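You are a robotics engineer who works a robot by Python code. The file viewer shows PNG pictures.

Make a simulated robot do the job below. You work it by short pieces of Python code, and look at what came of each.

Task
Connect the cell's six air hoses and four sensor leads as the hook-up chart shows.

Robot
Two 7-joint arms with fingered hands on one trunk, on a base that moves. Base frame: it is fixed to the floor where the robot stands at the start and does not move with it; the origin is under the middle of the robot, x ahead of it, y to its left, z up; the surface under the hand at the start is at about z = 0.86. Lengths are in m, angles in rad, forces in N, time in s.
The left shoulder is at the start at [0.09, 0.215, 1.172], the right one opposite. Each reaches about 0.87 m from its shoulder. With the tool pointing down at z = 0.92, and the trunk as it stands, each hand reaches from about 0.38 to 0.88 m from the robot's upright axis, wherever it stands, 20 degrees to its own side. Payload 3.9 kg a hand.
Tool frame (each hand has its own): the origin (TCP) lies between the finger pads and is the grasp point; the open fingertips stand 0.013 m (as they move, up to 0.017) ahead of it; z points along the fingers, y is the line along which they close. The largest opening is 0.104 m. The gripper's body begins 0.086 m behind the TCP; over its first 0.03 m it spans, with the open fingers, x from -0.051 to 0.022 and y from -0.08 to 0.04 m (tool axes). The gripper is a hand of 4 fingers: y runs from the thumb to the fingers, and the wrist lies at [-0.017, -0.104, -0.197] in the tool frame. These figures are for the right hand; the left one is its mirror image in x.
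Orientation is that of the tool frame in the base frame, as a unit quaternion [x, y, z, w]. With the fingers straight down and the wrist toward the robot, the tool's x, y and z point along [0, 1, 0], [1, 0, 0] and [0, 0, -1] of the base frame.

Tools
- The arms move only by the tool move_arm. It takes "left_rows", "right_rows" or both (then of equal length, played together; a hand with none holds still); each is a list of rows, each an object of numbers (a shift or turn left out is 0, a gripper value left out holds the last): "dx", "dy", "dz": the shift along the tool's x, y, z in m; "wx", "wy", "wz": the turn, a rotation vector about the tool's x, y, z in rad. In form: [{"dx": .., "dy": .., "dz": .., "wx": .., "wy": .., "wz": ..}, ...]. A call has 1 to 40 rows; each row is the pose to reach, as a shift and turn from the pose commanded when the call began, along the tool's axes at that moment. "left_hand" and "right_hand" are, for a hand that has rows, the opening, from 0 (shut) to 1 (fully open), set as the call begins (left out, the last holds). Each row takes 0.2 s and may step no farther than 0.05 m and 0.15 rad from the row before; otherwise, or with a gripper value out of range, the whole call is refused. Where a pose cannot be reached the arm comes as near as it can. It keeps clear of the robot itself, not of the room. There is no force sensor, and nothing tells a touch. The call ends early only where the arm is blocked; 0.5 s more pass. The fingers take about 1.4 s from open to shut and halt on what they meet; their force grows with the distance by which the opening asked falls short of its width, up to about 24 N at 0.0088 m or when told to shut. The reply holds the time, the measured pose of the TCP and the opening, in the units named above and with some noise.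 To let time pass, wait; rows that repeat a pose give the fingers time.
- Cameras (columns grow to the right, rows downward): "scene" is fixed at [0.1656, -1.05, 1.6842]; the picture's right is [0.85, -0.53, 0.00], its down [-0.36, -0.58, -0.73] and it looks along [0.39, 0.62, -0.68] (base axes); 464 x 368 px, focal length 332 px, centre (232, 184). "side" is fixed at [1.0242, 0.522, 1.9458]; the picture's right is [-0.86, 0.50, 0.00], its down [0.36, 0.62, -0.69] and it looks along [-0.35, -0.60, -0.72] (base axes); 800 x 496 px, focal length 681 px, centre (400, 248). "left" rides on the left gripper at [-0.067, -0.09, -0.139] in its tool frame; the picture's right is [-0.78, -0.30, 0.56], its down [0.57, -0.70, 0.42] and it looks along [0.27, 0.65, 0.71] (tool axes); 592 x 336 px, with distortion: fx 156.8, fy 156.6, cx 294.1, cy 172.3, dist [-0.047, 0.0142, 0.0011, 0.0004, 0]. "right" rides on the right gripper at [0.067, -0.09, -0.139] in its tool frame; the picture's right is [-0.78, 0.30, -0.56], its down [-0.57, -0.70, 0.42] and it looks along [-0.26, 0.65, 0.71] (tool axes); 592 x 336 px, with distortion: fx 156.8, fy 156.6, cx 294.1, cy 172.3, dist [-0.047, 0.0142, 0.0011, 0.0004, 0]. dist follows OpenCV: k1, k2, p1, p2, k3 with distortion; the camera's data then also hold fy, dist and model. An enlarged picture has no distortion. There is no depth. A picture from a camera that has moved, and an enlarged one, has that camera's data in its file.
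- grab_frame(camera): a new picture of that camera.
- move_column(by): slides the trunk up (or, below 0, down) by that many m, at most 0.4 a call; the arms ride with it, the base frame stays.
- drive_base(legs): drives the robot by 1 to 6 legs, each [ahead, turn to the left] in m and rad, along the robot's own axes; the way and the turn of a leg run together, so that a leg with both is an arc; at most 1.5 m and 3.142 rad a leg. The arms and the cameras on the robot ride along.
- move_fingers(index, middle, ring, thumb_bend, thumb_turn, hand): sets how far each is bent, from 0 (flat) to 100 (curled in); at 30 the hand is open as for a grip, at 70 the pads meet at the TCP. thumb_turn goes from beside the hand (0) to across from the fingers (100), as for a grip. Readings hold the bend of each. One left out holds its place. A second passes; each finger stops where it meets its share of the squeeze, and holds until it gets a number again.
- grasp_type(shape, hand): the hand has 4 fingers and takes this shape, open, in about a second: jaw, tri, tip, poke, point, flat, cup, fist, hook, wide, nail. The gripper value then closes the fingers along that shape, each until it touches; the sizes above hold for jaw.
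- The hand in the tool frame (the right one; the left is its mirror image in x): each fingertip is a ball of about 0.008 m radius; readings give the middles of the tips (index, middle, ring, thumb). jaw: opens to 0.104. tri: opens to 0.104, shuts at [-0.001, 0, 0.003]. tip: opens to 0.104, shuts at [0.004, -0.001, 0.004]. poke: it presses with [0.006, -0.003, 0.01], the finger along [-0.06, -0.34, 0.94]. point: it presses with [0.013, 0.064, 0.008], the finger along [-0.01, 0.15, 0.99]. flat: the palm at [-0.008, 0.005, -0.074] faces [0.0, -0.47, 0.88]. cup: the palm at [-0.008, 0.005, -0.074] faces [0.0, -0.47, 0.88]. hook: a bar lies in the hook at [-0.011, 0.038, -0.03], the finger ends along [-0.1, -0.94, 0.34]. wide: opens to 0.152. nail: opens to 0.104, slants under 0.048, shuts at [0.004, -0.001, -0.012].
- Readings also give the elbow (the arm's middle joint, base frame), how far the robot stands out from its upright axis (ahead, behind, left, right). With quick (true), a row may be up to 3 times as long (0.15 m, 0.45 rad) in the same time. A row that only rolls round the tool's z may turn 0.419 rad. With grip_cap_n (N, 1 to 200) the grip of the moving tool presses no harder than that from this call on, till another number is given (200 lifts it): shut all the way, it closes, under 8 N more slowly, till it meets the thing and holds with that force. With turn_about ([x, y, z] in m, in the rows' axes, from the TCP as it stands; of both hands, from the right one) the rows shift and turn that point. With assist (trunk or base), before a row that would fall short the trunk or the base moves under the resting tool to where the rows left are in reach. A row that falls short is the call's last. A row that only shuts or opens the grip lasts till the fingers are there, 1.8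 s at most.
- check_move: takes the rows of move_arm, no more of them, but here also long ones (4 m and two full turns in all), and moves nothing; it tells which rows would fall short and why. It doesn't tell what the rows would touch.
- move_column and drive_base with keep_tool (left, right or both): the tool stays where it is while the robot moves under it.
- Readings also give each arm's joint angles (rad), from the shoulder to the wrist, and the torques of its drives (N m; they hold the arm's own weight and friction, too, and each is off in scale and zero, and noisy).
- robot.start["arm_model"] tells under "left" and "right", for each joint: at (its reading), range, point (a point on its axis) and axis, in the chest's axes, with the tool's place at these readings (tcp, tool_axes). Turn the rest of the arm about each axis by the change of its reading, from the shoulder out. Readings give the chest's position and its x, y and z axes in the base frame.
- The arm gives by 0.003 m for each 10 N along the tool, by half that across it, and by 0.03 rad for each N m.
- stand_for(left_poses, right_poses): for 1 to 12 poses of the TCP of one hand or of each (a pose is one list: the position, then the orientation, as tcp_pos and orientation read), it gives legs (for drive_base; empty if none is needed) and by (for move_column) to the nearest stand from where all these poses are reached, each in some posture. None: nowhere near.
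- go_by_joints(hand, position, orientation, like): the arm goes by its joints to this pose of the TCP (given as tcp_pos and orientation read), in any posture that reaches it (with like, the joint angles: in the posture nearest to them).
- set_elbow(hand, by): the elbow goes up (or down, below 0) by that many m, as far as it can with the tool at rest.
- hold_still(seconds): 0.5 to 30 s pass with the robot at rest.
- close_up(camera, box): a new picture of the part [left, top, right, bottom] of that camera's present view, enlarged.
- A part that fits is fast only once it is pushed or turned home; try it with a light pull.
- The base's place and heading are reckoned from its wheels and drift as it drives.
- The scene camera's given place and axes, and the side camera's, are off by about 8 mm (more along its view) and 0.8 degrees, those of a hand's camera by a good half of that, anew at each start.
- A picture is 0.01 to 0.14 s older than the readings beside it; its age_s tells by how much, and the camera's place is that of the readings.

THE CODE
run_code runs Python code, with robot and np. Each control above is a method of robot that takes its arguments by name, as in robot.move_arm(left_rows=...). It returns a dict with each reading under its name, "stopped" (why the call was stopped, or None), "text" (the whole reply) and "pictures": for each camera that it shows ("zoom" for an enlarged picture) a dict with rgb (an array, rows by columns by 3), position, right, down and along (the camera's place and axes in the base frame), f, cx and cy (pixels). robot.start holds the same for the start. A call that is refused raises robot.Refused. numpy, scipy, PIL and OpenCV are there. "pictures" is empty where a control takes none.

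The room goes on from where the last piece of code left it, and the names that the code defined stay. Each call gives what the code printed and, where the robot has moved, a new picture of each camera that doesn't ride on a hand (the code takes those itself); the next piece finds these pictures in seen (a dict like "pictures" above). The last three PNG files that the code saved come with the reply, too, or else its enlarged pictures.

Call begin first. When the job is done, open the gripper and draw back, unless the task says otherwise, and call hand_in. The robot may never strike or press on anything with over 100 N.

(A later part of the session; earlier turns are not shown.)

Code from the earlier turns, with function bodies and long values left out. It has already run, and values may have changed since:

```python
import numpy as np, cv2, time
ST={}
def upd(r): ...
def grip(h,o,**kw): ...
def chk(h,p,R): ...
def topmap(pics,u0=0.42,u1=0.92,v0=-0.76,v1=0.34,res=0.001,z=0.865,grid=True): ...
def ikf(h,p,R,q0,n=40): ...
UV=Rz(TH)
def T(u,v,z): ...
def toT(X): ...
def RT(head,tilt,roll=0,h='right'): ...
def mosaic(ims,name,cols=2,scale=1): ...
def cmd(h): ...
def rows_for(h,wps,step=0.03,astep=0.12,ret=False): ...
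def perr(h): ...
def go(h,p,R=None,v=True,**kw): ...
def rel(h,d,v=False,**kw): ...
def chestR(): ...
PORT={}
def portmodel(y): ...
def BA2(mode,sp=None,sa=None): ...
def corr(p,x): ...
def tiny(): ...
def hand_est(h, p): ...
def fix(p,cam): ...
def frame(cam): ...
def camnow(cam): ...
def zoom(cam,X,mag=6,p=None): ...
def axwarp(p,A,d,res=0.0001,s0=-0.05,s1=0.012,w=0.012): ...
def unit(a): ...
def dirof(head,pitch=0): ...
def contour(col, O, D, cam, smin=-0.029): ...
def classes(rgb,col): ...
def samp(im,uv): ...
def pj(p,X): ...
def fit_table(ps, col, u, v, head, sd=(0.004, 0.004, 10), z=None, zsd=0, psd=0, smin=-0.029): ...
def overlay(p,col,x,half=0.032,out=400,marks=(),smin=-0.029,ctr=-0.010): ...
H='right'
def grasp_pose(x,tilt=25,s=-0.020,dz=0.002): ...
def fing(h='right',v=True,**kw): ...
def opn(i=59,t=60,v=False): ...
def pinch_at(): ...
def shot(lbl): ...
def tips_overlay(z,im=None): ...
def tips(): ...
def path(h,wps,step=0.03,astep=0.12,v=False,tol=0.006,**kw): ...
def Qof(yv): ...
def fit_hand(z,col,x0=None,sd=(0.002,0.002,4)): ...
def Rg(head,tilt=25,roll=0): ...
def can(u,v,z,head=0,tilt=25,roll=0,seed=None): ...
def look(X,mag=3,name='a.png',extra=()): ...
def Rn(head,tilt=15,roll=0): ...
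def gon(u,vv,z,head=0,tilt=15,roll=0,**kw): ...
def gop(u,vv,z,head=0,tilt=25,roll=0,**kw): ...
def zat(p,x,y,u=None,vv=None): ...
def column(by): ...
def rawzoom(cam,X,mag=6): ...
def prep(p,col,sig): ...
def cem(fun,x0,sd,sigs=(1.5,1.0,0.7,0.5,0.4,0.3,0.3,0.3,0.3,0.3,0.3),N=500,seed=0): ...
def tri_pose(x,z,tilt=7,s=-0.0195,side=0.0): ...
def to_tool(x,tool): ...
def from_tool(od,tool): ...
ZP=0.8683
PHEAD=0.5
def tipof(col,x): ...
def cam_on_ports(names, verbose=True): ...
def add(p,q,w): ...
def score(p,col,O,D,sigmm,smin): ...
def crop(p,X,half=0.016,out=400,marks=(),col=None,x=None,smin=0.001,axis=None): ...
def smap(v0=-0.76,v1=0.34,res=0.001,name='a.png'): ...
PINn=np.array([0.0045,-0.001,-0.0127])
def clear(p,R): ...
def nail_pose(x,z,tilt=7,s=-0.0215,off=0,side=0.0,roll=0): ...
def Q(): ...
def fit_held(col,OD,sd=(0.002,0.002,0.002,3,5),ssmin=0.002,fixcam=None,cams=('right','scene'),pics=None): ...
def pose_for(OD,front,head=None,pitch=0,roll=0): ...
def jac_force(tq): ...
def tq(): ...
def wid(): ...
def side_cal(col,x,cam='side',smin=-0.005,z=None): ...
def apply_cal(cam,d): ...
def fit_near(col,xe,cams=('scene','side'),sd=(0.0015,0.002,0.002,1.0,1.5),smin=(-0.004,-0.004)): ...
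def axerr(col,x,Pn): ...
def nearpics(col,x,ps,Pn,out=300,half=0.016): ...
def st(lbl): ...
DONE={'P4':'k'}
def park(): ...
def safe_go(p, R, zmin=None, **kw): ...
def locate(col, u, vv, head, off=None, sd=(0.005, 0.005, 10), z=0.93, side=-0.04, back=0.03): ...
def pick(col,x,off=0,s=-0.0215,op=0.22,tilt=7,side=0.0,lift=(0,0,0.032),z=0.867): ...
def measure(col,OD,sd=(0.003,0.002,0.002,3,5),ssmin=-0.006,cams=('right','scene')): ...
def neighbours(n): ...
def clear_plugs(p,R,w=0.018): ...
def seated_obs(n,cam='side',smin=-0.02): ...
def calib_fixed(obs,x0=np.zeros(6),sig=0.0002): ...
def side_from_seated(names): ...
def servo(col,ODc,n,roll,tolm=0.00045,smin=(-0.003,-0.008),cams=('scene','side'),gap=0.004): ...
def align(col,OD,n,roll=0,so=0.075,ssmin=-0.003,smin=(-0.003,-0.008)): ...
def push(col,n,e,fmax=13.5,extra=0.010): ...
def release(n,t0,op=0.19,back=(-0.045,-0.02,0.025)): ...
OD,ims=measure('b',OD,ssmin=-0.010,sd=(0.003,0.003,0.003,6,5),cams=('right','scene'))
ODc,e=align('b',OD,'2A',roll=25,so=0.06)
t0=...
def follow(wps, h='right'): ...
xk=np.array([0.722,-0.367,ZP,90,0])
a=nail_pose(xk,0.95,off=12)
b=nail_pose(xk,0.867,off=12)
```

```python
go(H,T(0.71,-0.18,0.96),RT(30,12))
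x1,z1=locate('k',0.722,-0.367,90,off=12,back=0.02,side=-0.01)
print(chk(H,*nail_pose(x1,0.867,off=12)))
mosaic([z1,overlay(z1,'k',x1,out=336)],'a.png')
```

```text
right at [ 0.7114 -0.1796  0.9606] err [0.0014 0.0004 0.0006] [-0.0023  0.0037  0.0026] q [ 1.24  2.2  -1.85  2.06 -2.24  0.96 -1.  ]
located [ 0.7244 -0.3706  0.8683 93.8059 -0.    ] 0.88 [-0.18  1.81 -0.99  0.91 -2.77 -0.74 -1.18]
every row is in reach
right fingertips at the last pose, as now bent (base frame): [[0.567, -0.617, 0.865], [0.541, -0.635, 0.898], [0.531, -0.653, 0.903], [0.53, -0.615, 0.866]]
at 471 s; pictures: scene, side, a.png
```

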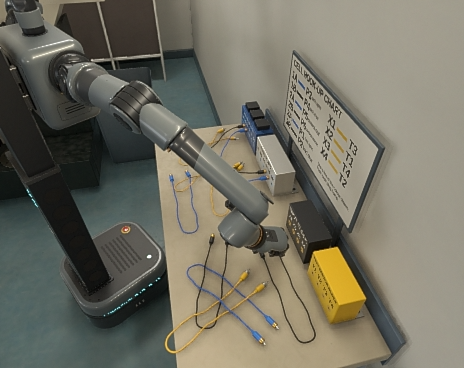

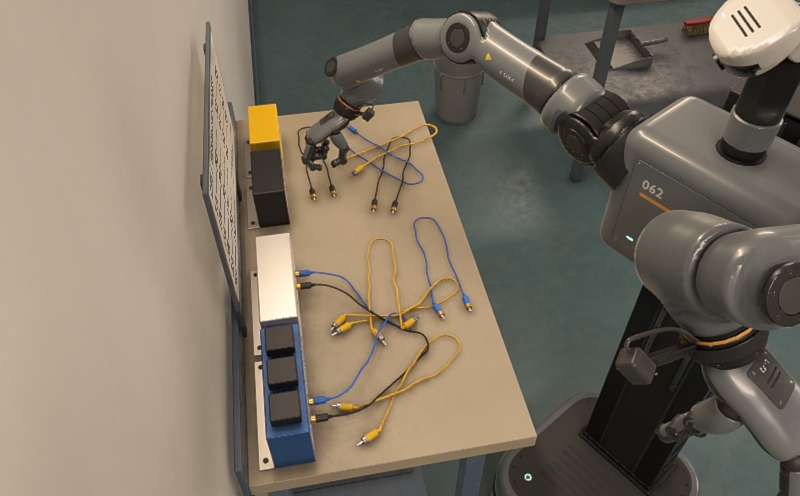

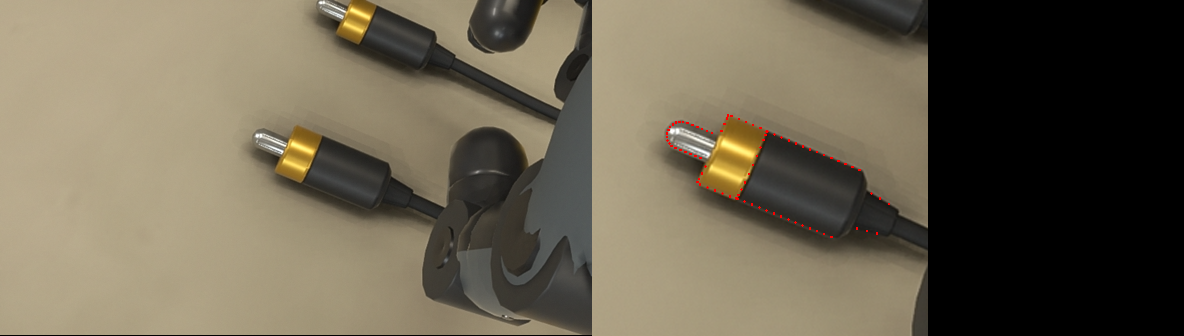

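```python
OD=pick('k',x1,off=12,tilt=9,s=-0.021,op=0.21)
if OD is not None:
    path(H,[pose_for(OD,[0.72,-0.33,0.93],80),pose_for(OD,[0.73,-0.22,0.94],40),pose_for(OD,[0.745,-0.16,0.93],-10)],step=0.015,astep=0.08);print(Q(),wid())
    OD,ims=measure('k',OD,ssmin=-0.010,sd=(0.003,0.003,0.003,6,5));mosaic(ims,'b.png')
    ODc,e=align('k',OD,'P6',roll=25)
```

```text
pick: Fz -2.2 ez 0.0007 widths 0.0111 0.0092 0.0066
[ 0.26  1.62 -0.67  1.58 -1.93  1.66 -0.44] 0.0067
held [ 0.7439 -0.1571  0.9286 -7.2525 -2.245 ] 0.85 (array([ 0.0224, -0.0082, -0.0081]), array([ 0.9381, -0.3064,  0.1615])) 0.0067
clear (0.0018, 8) (0.0051, 22, 'P5')
standoff [ 0.7567 -0.1411  0.9006 -0.3998  1.1661] 0.77 (array([ 0.0233, -0.0079, -0.0089]), array([ 0.9424, -0.3035,  0.1406])) 0.0065 [ 0.01  1.77 -0.63  1.55 -1.52  1.1  -0.75]
near [-0.8 -0.8] [0.51, 0.87] [-3.6  -1.06  0.13]
near [-1.6 -0.9] [0.52, 0.86] [-3.74  0.54 -0.53]
near [1.8 1. ] [0.44, 0.91] [-4.41  0.2   1.04]
near [2.5 1.5] [0.43, 0.91] [-4.11 -0.02 -0.27]
at 492 s; pictures: scene, side, b.png, a.png
```

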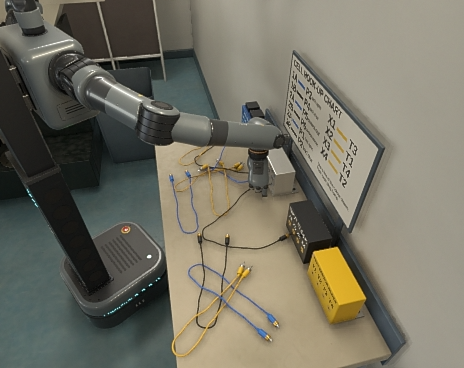

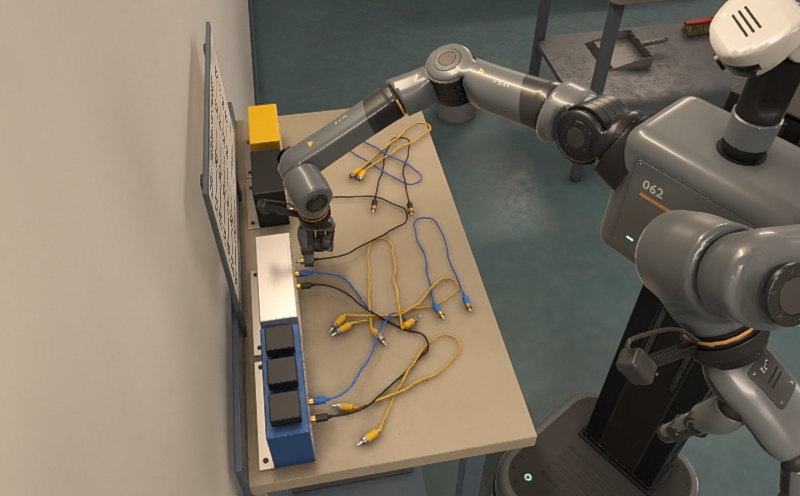

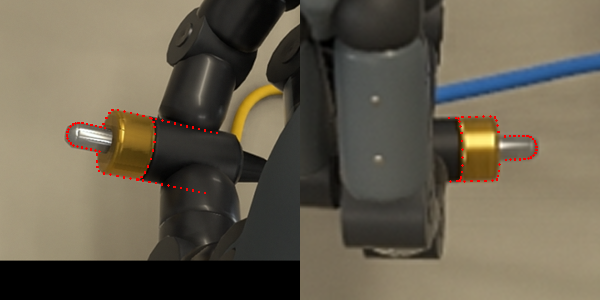

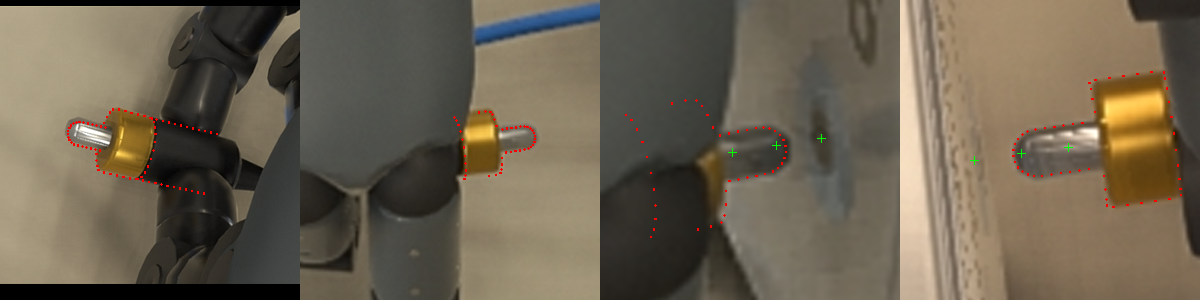

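```python
t0=push('k','P6',e)
def home_ok(col,n):
    x=np.r_[PORT[n],PHEAD,0];d,sc,z=side_cal(col,x,'side',-0.006);print('collar vs port',np.round(toT(d)*1e3,2),round(sc,2));return wid()>0.003 and sc>0.5 and toT(d)[0]>-0.0012
if home_ok('k','P6'):
    release('P6',t0);DONE['P6']='k';side_from_seated(['P6'])
    go(H,T(0.71,-0.05,0.97),RT(0,12));smap(res=0.0009)
```

```text
push -2:-0.4 -0:-0.7 2:0.6 4:2.1 6:3.7 8:4.2 10:6.4 12:8.0 14:10.3 16:7.1 18:10.0 19:10.5 F [10.5  1.  -0.9] [-0.0071 -0.0003 -0.001 ] 0.0059
collar vs port [ 0.52 -0.16  0.18] 0.68
pull [2.2, -1.7]
P6 side shift [-0.2893  0.0289 -0.0404] 0.83
side res [-0.   -0.11 -0.24 -0.09  0.17  0.09  0.25  0.12 -0.18 -0.  ]
right at [ 0.7086 -0.0505  0.9706] err [-0.0014 -0.0005  0.0006] [ 0.0004 -0.0001 -0.0007] q [ 0.28  1.61 -0.52  1.96 -2.12  1.77 -0.5 ]
at 507 s; pictures: scene, side, b.png, c.png, a.png
```

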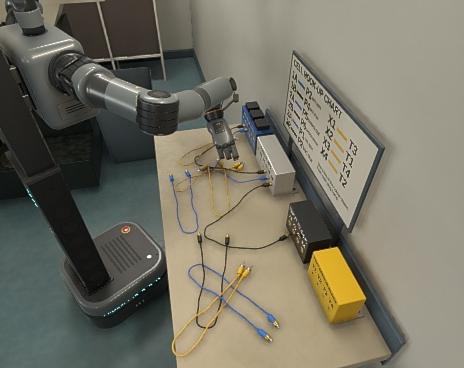

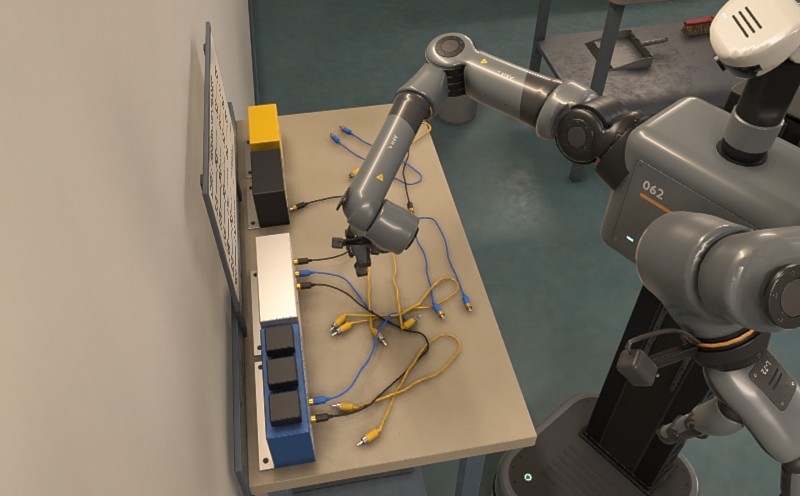

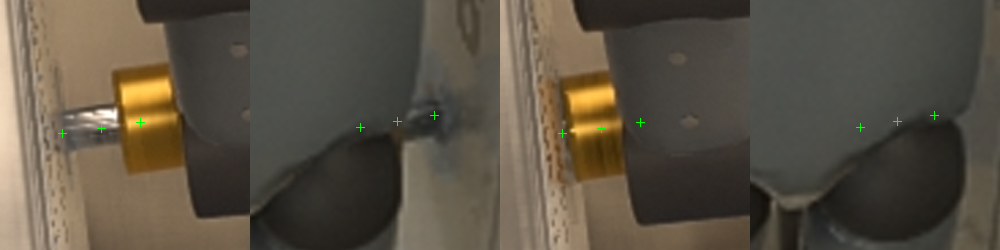

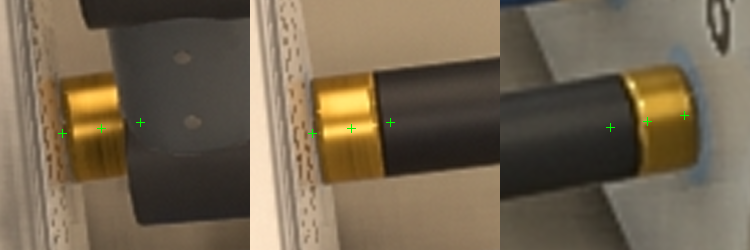

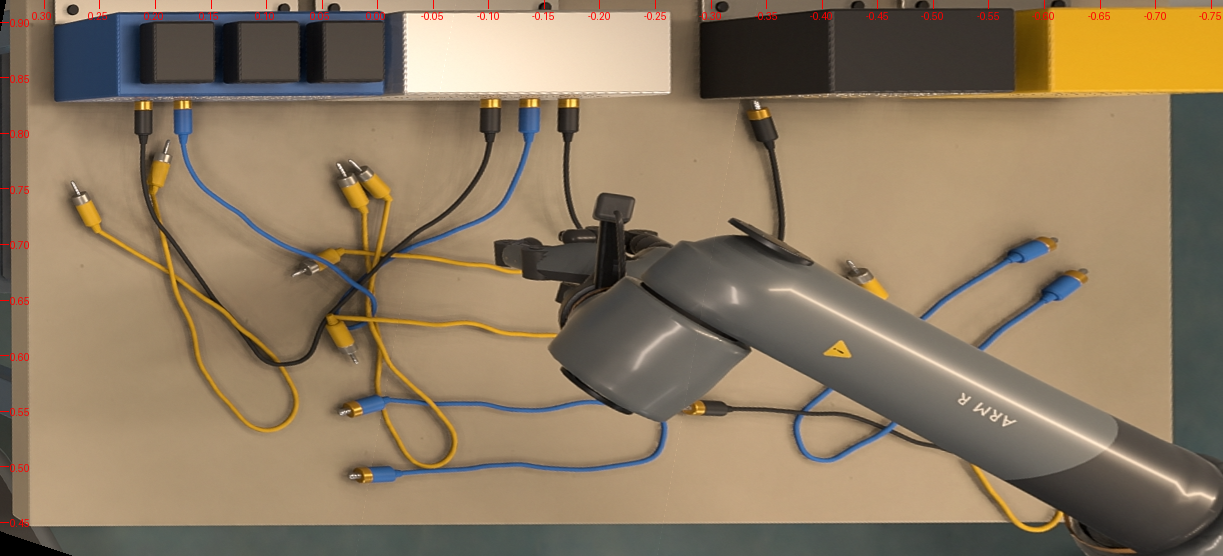

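```python
x1,z1=locate('k',0.822,-0.342,18,off=5,back=0.035,side=-0.02)
for off in (0,5,10): print(off,clear(*nail_pose(x1,0.867,off=off,s=-0.0215,tilt=10)))
mosaic([z1,overlay(z1,'k',x1,out=336)],'a.png')
```

```text
located [ 0.8242 -0.3412  0.8683 19.4224 -0.    ] 0.86 [-0.05  1.92 -0.92  1.28 -1.72  0.62 -1.22]
0 (0.0109, 1)
5 (0.0079, 1)
10 (0.0041, 2)
at 510 s; pictures: scene, side, a.png
```

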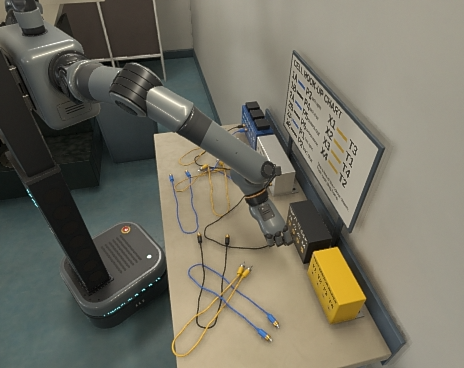

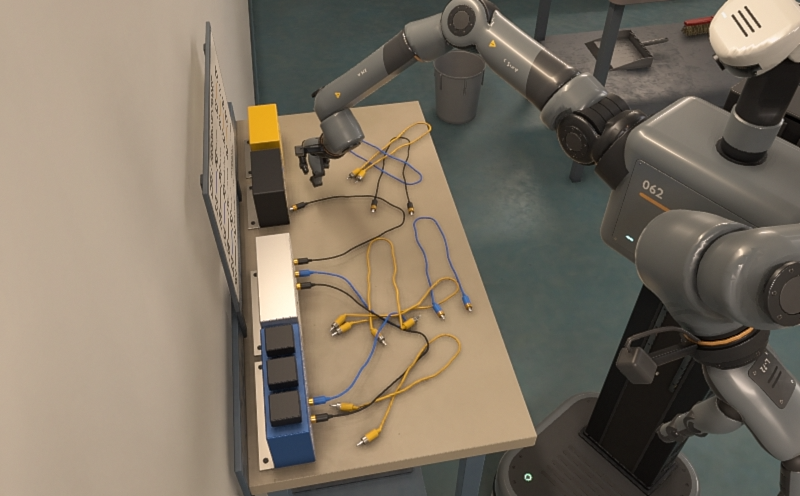

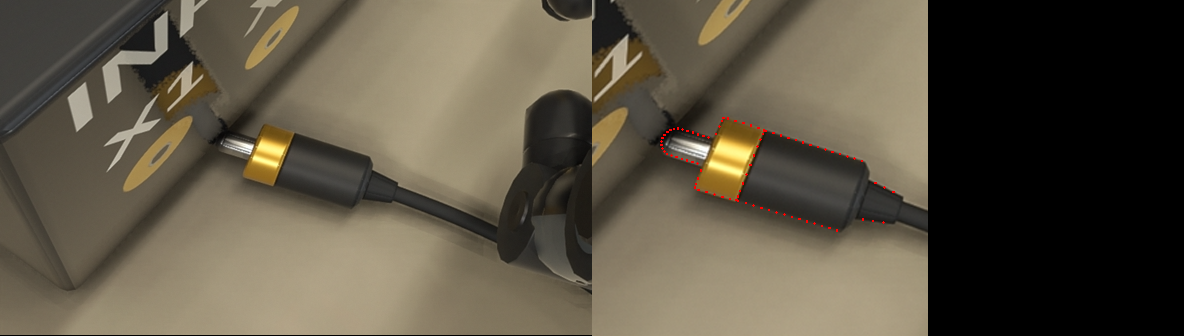

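```python
OD=pick('k',x1,off=8,tilt=10,s=-0.0215,op=0.21,lift=(-0.014,0,0.032))
if OD is not None:
    path(H,[pose_for(OD,[0.79,-0.335,0.94],15),pose_for(OD,[0.77,-0.24,1.08],10,pitch=15),pose_for(OD,[0.76,-0.08,1.16],10,pitch=25)],step=0.015,astep=0.08);print(Q(),wid())
    look(T(0.68,-0.12,0.95),2.5)
```

```text
pick: Fz -2.4 ez 0.0009 widths 0.0105 0.0091 0.0074
[ 0.38  2.31 -0.55  2.08 -1.7   1.34 -0.37] 0.0074
at 525 s; pictures: scene, side, a.png
```

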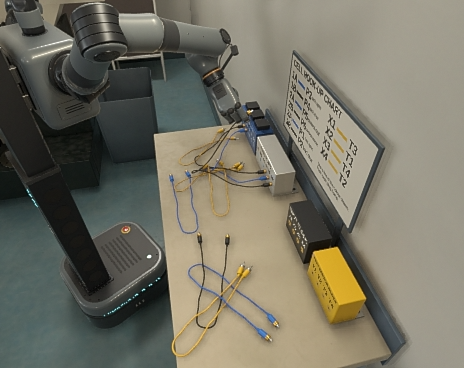

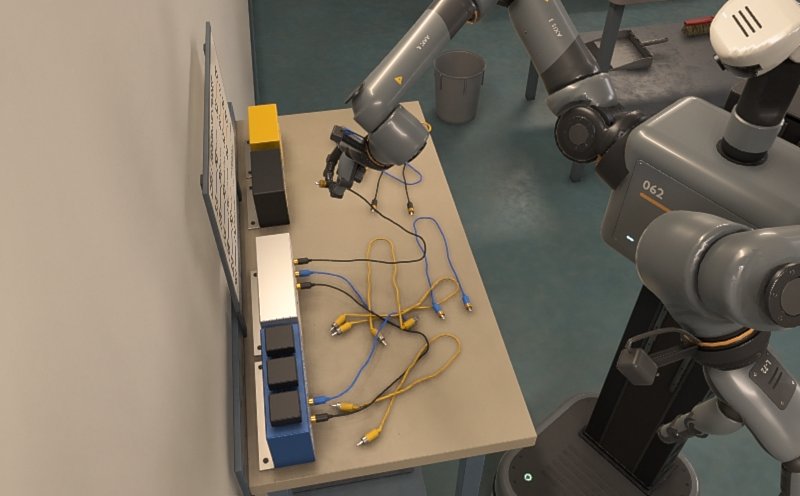

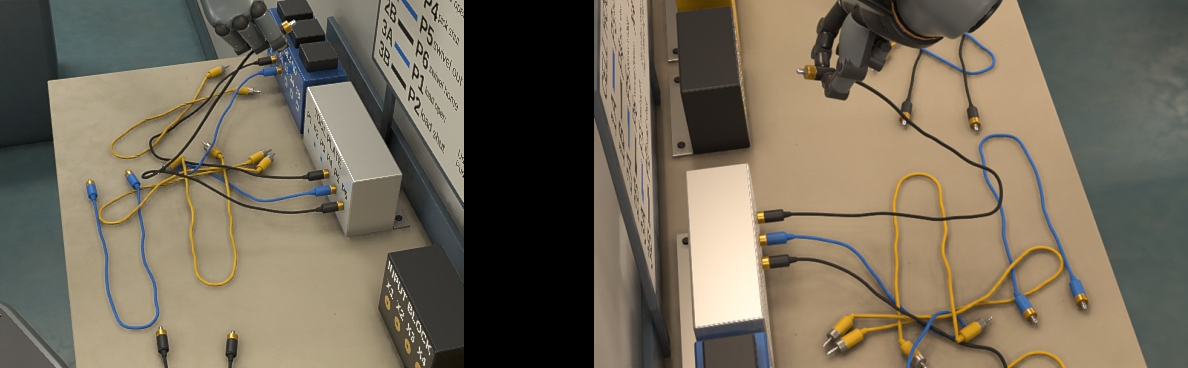

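```python
path(H,[pose_for(OD,[0.76,0.08,1.08],5,pitch=12),pose_for(OD,[0.755,0.14,0.95],-5)],step=0.015,astep=0.08);print(Q(),wid())
OD,ims=measure('k',OD,ssmin=-0.010,sd=(0.003,0.003,0.003,6,5))
ODc,e=align('k',OD,'2B',roll=25,so=0.06)
if np.hypot(*e[1:])<0.0006:
    t0=push('k','2B',e)
    if home_ok('k','2B'):
        release('2B',t0);DONE['2B']='k';side_from_seated(['2B'])
```

```text
[ 1.23  1.01 -1.49  1.32 -1.73  1.83 -0.09] 0.0063
held [ 0.7538  0.142   0.9473 -1.4913 -1.3226] 0.88 (array([ 0.0226, -0.0085, -0.0078]), array([ 0.9364, -0.3179,  0.1487])) 0.0063
clear (0.0013, 8) (0.0056, 22, '2A')
standoff [ 0.7684  0.1607  0.9005  2.4589 -0.0483] 0.79 (array([ 0.0226, -0.009 , -0.0082]), array([ 0.9246, -0.3468,  0.1576])) 0.0059 [ 1.05  1.16 -1.37  1.4  -1.65  1.4  -0.22]
near [-2.1  0.2] [0.81, 0.72] [-4.05 -0.24  0.68]
near [0.5 0.1] [0.82, 0.77] [-3.84 -0.05 -0.1 ]
push -2:-0.2 0:0.4 2:1.4 4:2.7 6:4.2 8:5.5 10:7.6 12:9.1 14:6.8 16:9.0 18:11.0 19:11.3 F [11.3 -0.2  1.1] [-0.007  -0.0006 -0.0024] 0.0064
collar vs port [ 2.75 -0.06  0.16] 0.54
pull [2.9, 1.9, -1.6]
2B side shift [ 0.1559  0.1077 -0.0633] 0.8
side res [-0.01 -0.09 -0.29 -0.06  0.17  0.1   0.21  0.16 -0.18 -0.01  0.11 -0.1 ]
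at 549 s; pictures: scene, side, a.png, b.png, c.png
```

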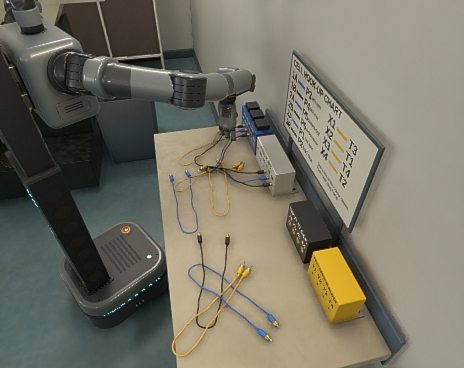

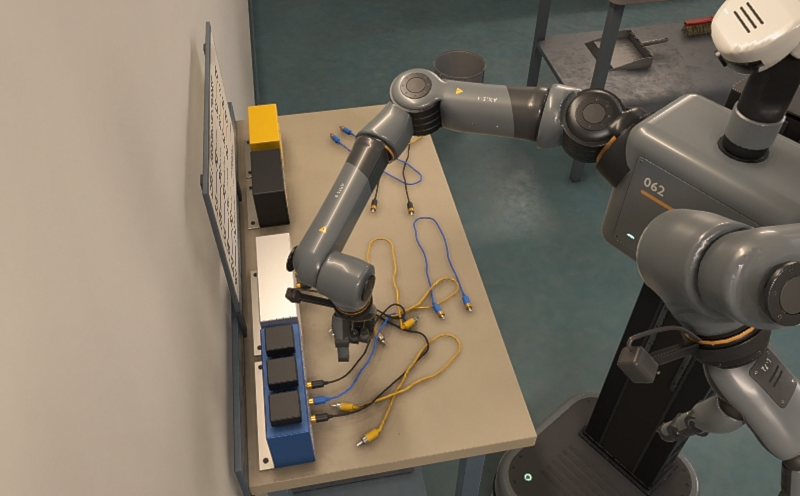

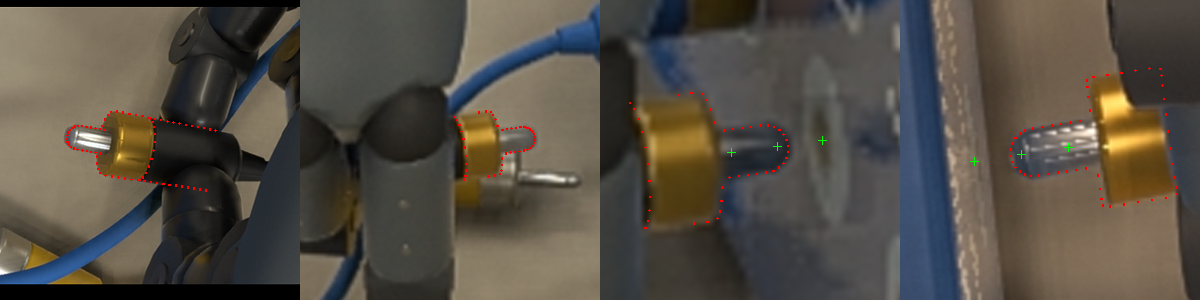

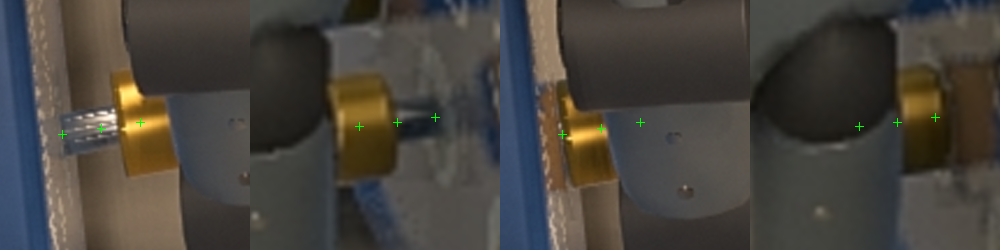

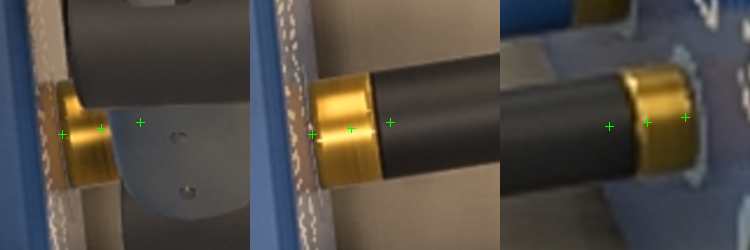

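```python
park();smap(v0=-0.30,res=0.0008)
z=zoom('side',T(0.65,0.02,0.87),6);mosaic([z],'b.png',scale=1.2)
```

```text
[ 1.1   2.   -1.3   2.01 -1.85  1.68 -0.59]
at 552 s; pictures: scene, side, a.png, b.png
```

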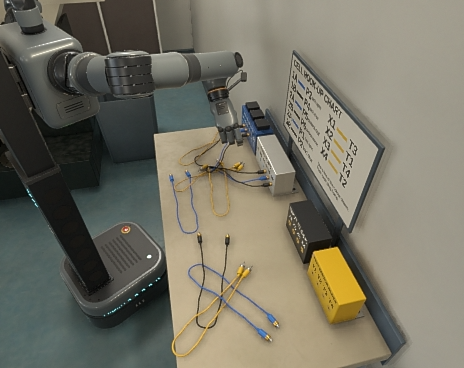

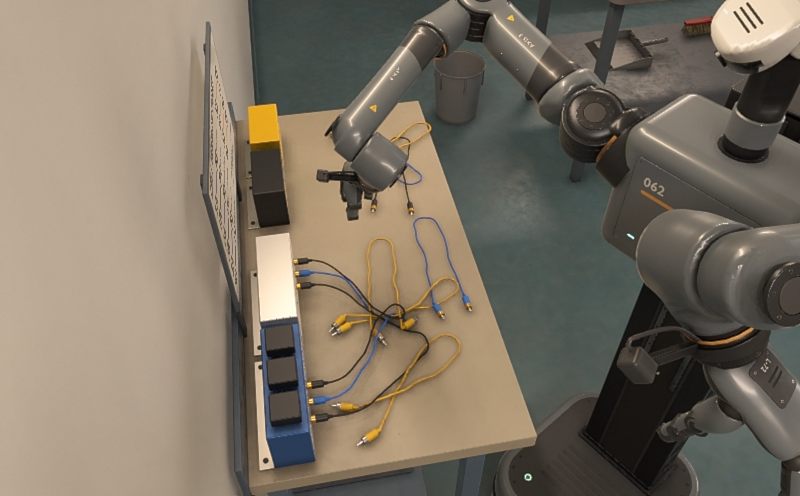

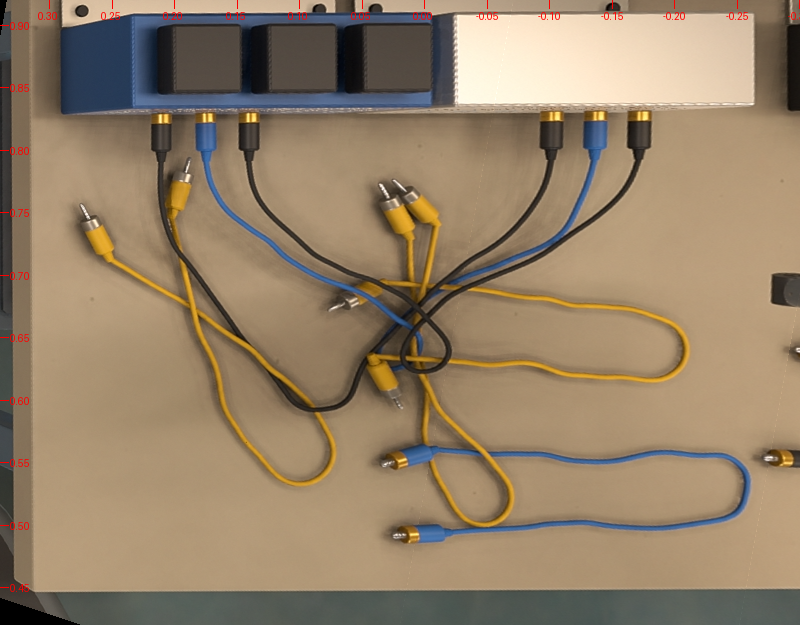

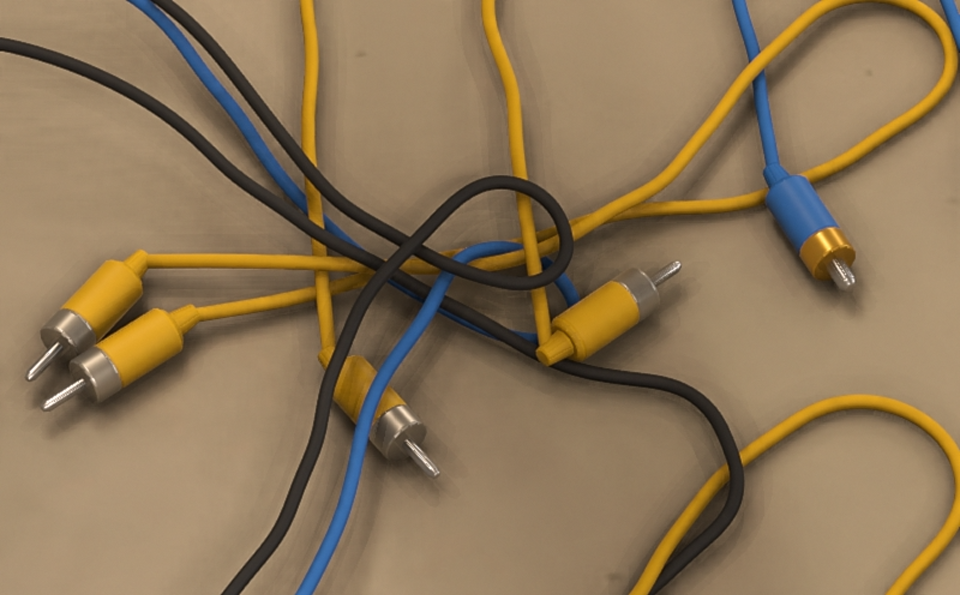

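```python
lib20=r'''
def pinch_pose(u,vv,z,head,tilt=3):
    R=RT(head,tilt);return T(u,vv,z)-R@PINn,R
def handmap(u,vv,half=0.05,z=0.864,mag=3.5,res=0.00025):
    zz=zoom(H,T(u,vv,z),mag);return topmap([zz],u0=u-half,u1=u+half,v0=vv-half,v1=vv+half,res=res,z=z)
def cord_at(col,u,vv,head,z=0.8635,L=0.012,pic=None):
    # lateral place of a cord that runs along `head` near (u,v)
    p=pic or zoom(H,T(u,vv,z),5);c1,c2=classes(p['rgb'],col);d=dirof(head);n=dirof(head+90);ts=np.arange(-L,L,0.0002)
    X=T(u,vv,z)+ts[:,None,None]*n+np.linspace(-0.004,0.004,9)[None,:,None]*d
    pr=samp(c2.astype(np.float32),pj(p,X)).mean(1);pr=np.convolve(pr,np.ones(17)/17,'same');w=np.clip(pr-0.7*pr.max(),0,1);t=(w*ts).sum()/w.sum()
    return toT(T(u,vv,z)+t*n),float(pr.max()),p
def pinch_cord(u,vv,head,op=0.14,lift=0.012):
    if ST['right_shape']!='nail': upd(robot.grasp_type(shape='nail',hand=H))
    grip(H,op);safe_go(*pinch_pose(u,vv,0.89,head));go(H,*pinch_pose(u,vv,0.876,head),step=0.006,v=False);t0=tq()
    go(H,*pinch_pose(u,vv,0.8665,head),step=0.003,v=False,tol=0.009);print('Fz',jac_force(tq()-t0)[2],perr(H)[0])
    grip(H,0.0,grip_cap_n=24);print('width',wid(),tips().ravel())
    if lift: rel(H,[0,0,lift],step=0.004);print('width',wid(),tips().ravel())
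def pin_now():
    p,R=cmd(H);return toT(p+R@PINn)
def pinpic(mag=6): return zoom(H,UV@pin_now(),mag)
'''
open('lib20.py','w').write(lib20);exec(lib20)
safe_go(*pinch_pose(0.63,-0.25,0.93,0,10))
c,sc,p=cord_at('y',0.65,-0.208,0);print(c,sc,Q())
im=handmap(0.65,-0.2)
pinch_cord(c[0],c[1],0)
mosaic([im,pinpic(),zoom('scene',UV@pin_now())],'a.png',cols=3,scale=0.8)
```

```text
[ 0.65   -0.2129  0.8635] 0.8879114740035113 [ 0.86  2.14 -1.73  2.03 -2.14  1.04 -0.52]
Fz -4.2350511879695665 [ 0.0006 -0.0001  0.0021]
width 0.0042 [ 0.0071  0.0056 -0.0122  0.0011 -0.0112 -0.0145]
width 0.0002 [ 0.0065  0.0027 -0.0116  0.0009 -0.0093 -0.0123]
at 561 s; pictures: scene, side, a.png
```

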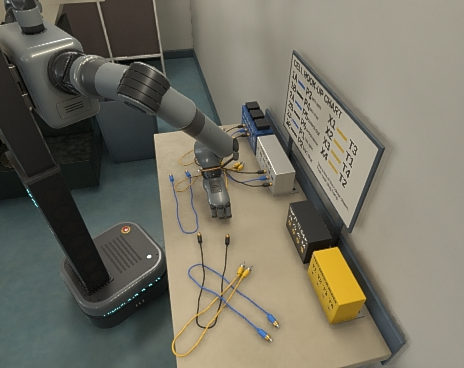

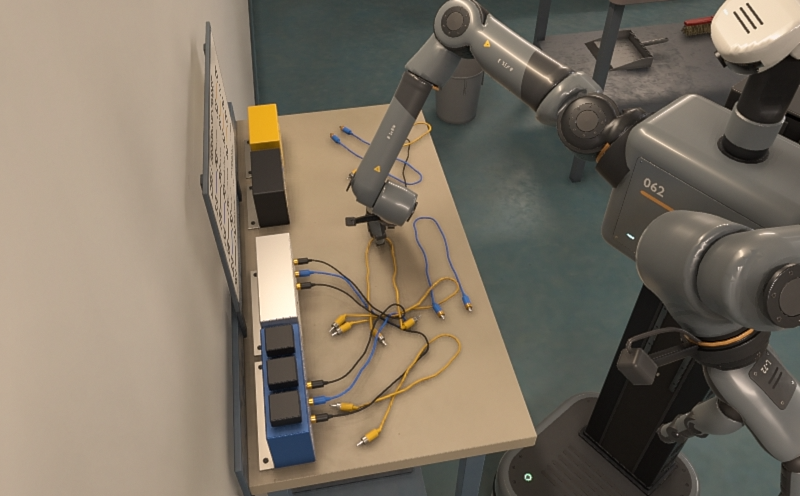

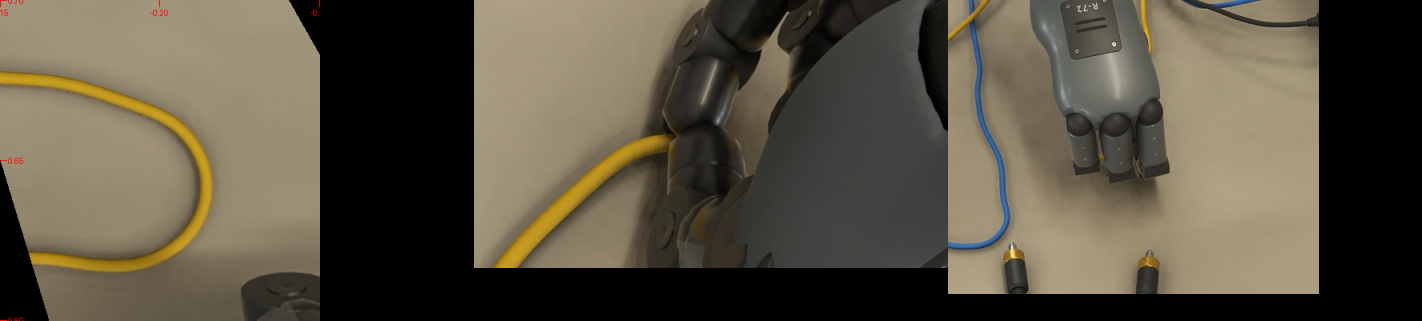

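```python
t0=tq()
rel(H,[0.02,-0.04,0.0],step=0.008);print(jac_force(tq()-t0),wid())
mosaic([pinpic(4),cv2.resize(zoom('side',T(0.65,-0.08,0.87),3.5)['rgb'],(542,336))],'a.png')
```

```text
[ 0.482  -1.3906 -0.5075] 0.0002
at 563 s; pictures: scene, side, a.png
```

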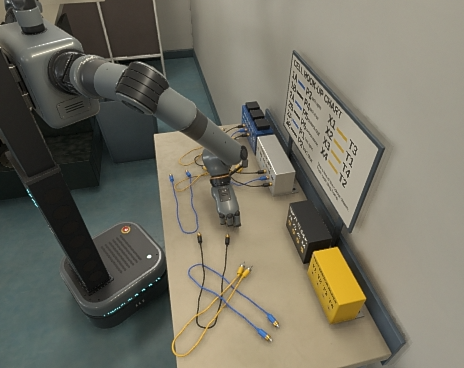

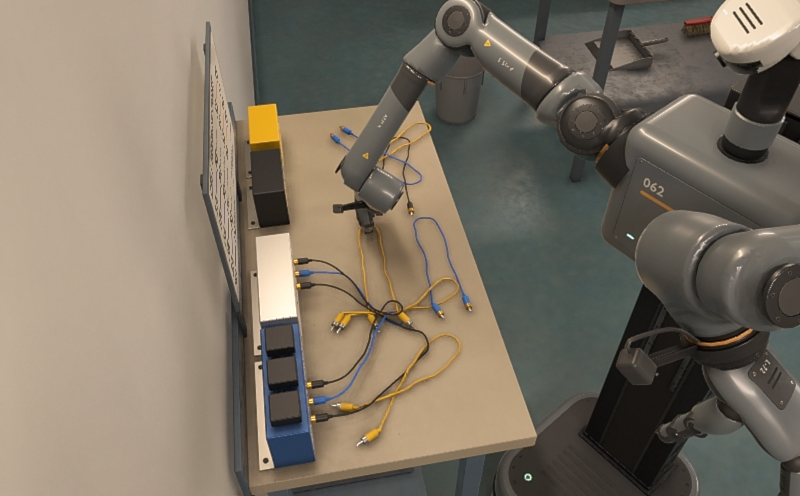

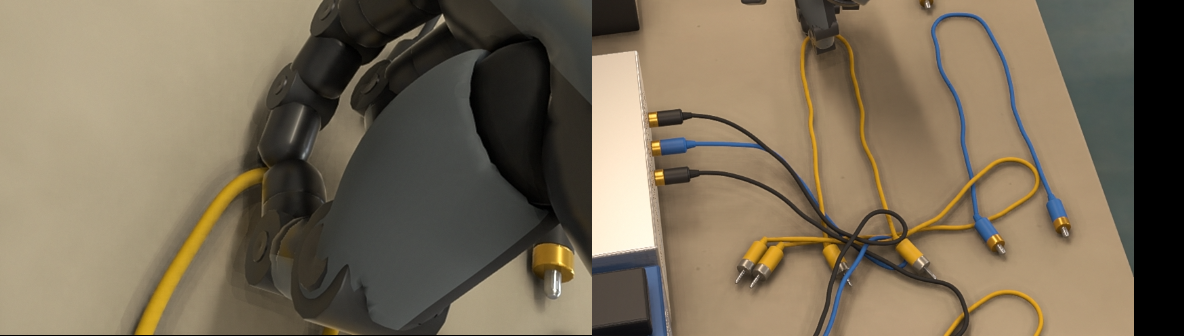

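```python
for (u,vv) in ((0.69,-0.29),(0.71,-0.33),(0.73,-0.38)):
    go(H,*pinch_pose(u,vv,0.882,0),step=0.008,v=False);print(np.round(jac_force(tq()-t0),1),Q())
mosaic([pinpic(4),cv2.resize(zoom('side',T(0.68,-0.1,0.87),3)['rgb'],(542,336))],'a.png')
```

```text
[ 0.5 -1.6  0.6] [ 0.76  1.89 -1.68  1.6  -1.93  0.97 -0.81]
[ 0.9 -2.   2.1] [ 0.72  1.86 -1.68  1.44 -1.84  0.89 -0.95]
[ 1.5 -3.4  2. ] [ 0.67  1.81 -1.7   1.23 -1.69  0.79 -1.14]
at 569 s; pictures: scene, side, a.png
```

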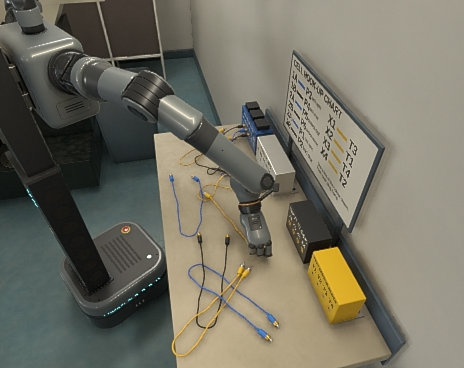

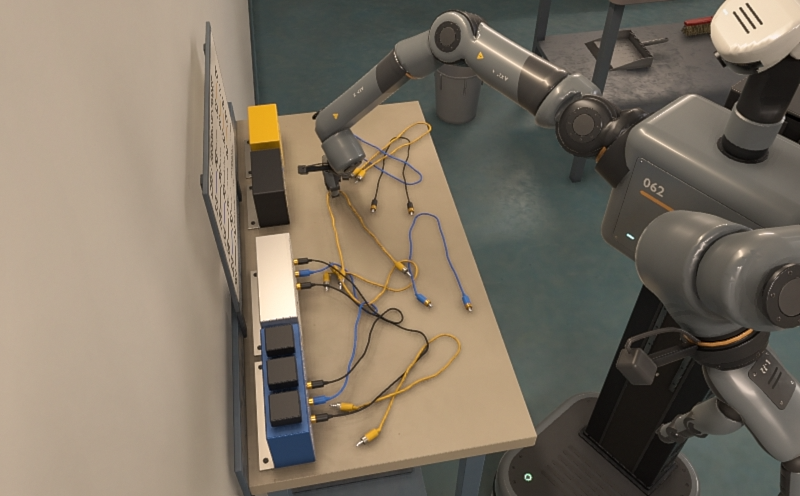

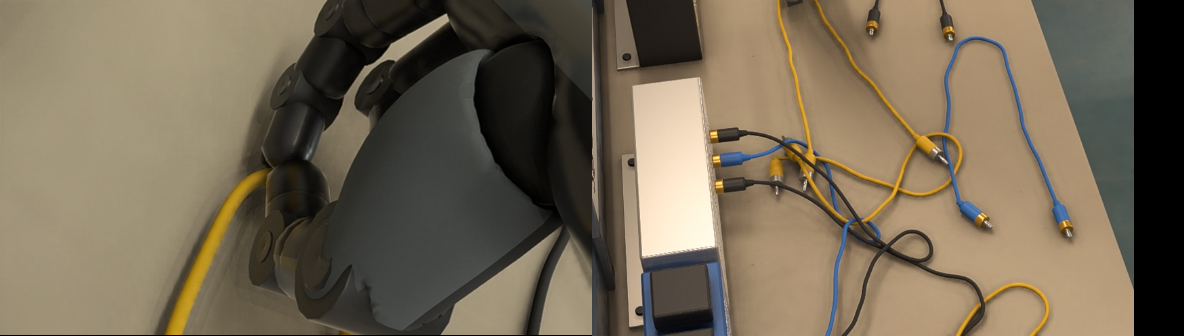

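```python
mosaic([zoom('side',T(0.72,-0.09,0.875),6)],'a.png',scale=1.3)
mosaic([zoom('scene',T(0.72,-0.09,0.875),6)],'b.png',scale=1.5)
```

```text
at 570 s; pictures: a.png, b.png
```

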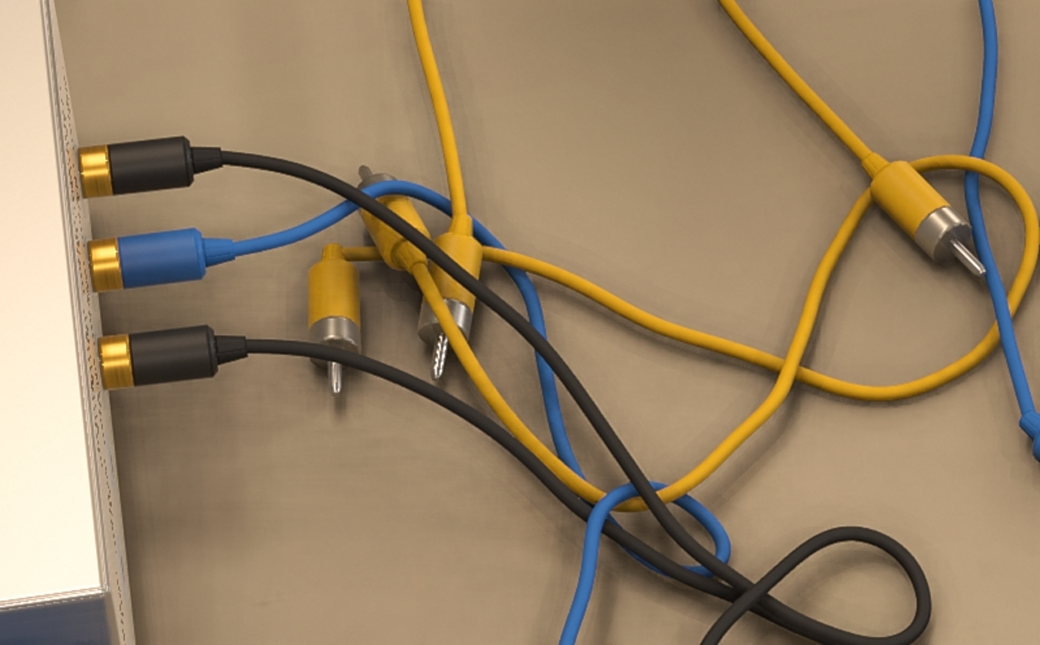

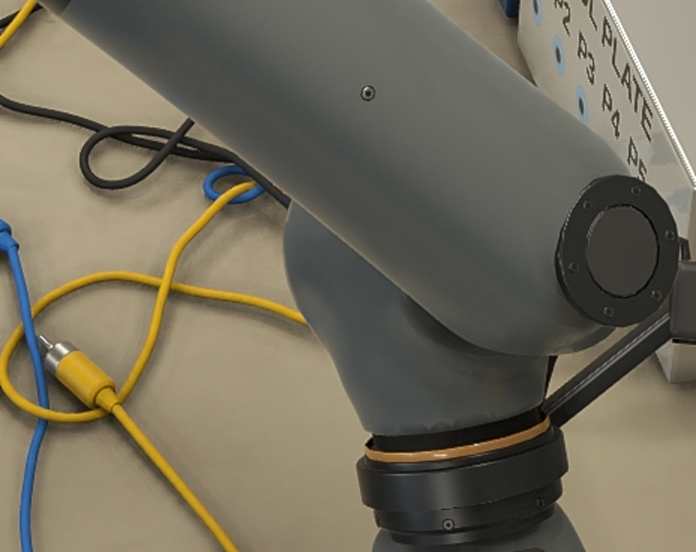

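```python
go(H,*pinch_pose(0.72,-0.35,0.99,0),step=0.01,v=False);t0=tq()
go(H,*pinch_pose(0.72,-0.39,1.01,0),step=0.008,v=False);print(np.round(jac_force(tq()-t0),1),Q())
go(H,*pinch_pose(0.72,-0.43,1.01,0),step=0.008,v=False);print(np.round(jac_force(tq()-t0),1),Q())
mosaic([zoom('side',T(0.70,-0.15,0.875),3.5)],'a.png')
```

```text
[ 1.2 -1.2 -1.6] [ 0.74  2.14 -1.58  1.44 -1.65  0.95 -1.32]
[ 0.9 -1.3 -0. ] [ 0.71  2.11 -1.64  1.31 -1.54  0.87 -1.45]
at 576 s; pictures: scene, side, a.png
```

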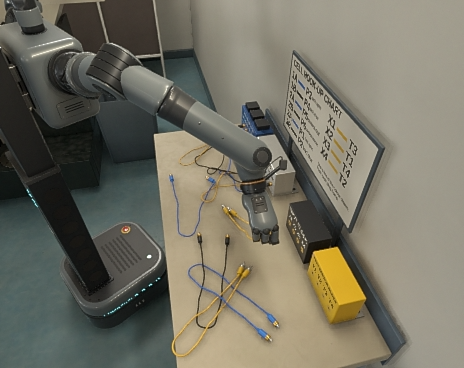

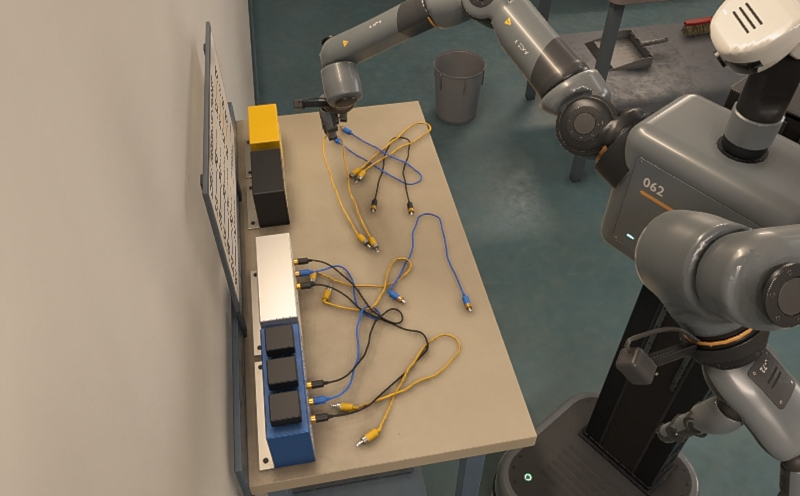

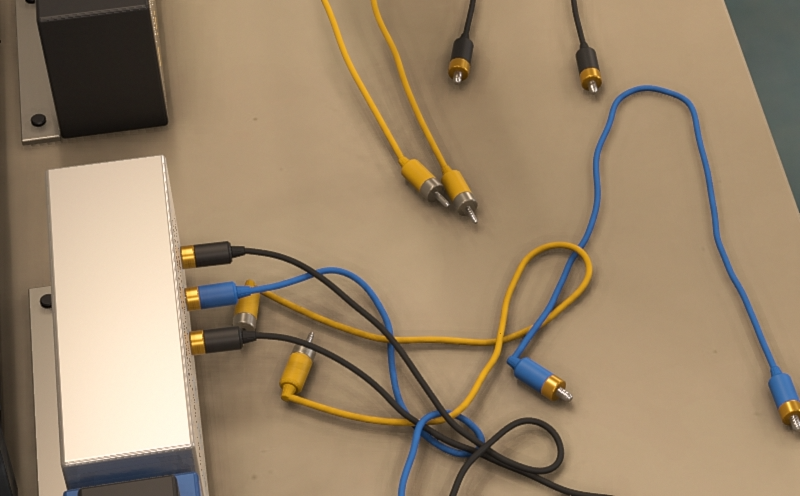

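```python
for vv in (-0.52,-0.55,-0.58):
    a=pinch_pose(0.785,vv,0.872,10,15);print(vv,clear(*a),chk(H,*a)[:150])
```

```text
-0.52 (0.0301, 1) every row is in reach
right fingertips at the last pose, as now bent (base frame): [[0.562, -0.762, 0.87], [0.533, -0.752, 0.911], [0.514, -0.746, 0.9
-0.55 (0.0304, 1) right hand would fall short: row 4 (row 4: the arm is stretched; short by 0.009 m and 0.017 rad; another posture of the arm reaches the last pose; wit
-0.58 (0.0307, 1) right hand would fall short: row 5 (row 5: the arm is stretched; short by 0.031 m and 0.035 rad; the last pose is in reach with the trunk moved by -0.
at 576 s; pictures: scene, side
```

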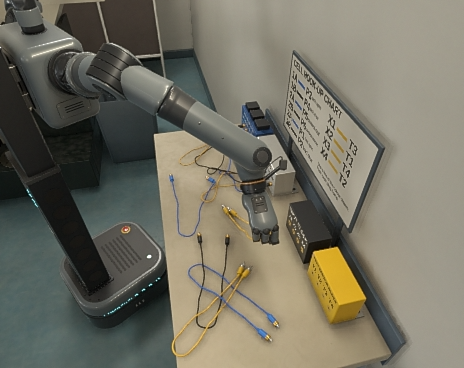

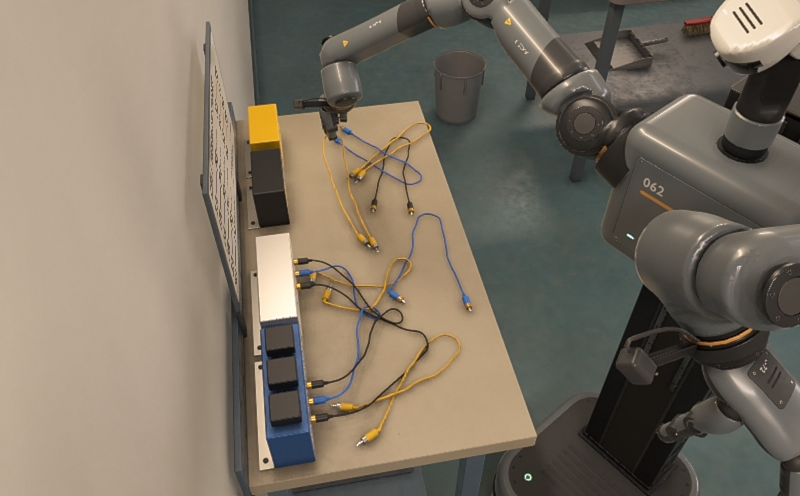

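```python
path(H,[pinch_pose(0.76,-0.46,1.09,-5,15),pinch_pose(0.785,-0.50,1.05,-8,15),pinch_pose(0.785,-0.52,0.93,-8,15),pinch_pose(0.785,-0.52,0.874,-5,12)],step=0.012)
grip(H,0.16,grip_cap_n=5);rel(H,[-0.02,0.02,0.07]);print(Q())
go(H,T(0.72,-0.25,1.0),RT(0,12));go(H,T(0.70,0.15,1.10),RT(10,12));smap(res=0.0009)
```

```text
[ 0.57  1.78 -1.78  0.84 -1.18  0.61 -1.54]
right at [ 0.7204 -0.2511  0.9981] err [ 0.0004 -0.0011 -0.0019] [-0.0017  0.0015 -0.0029] q [ 0.85  2.16 -1.46  1.85 -1.92  1.15 -0.82]
right at [0.7024 0.1487 1.1   ] err [ 0.0024 -0.0013  0.    ] [-0.0022  0.0018 -0.0008] q [ 1.48  1.29 -1.41  1.84 -1.82  1.98 -0.37]
at 590 s; pictures: scene, side, a.png
```

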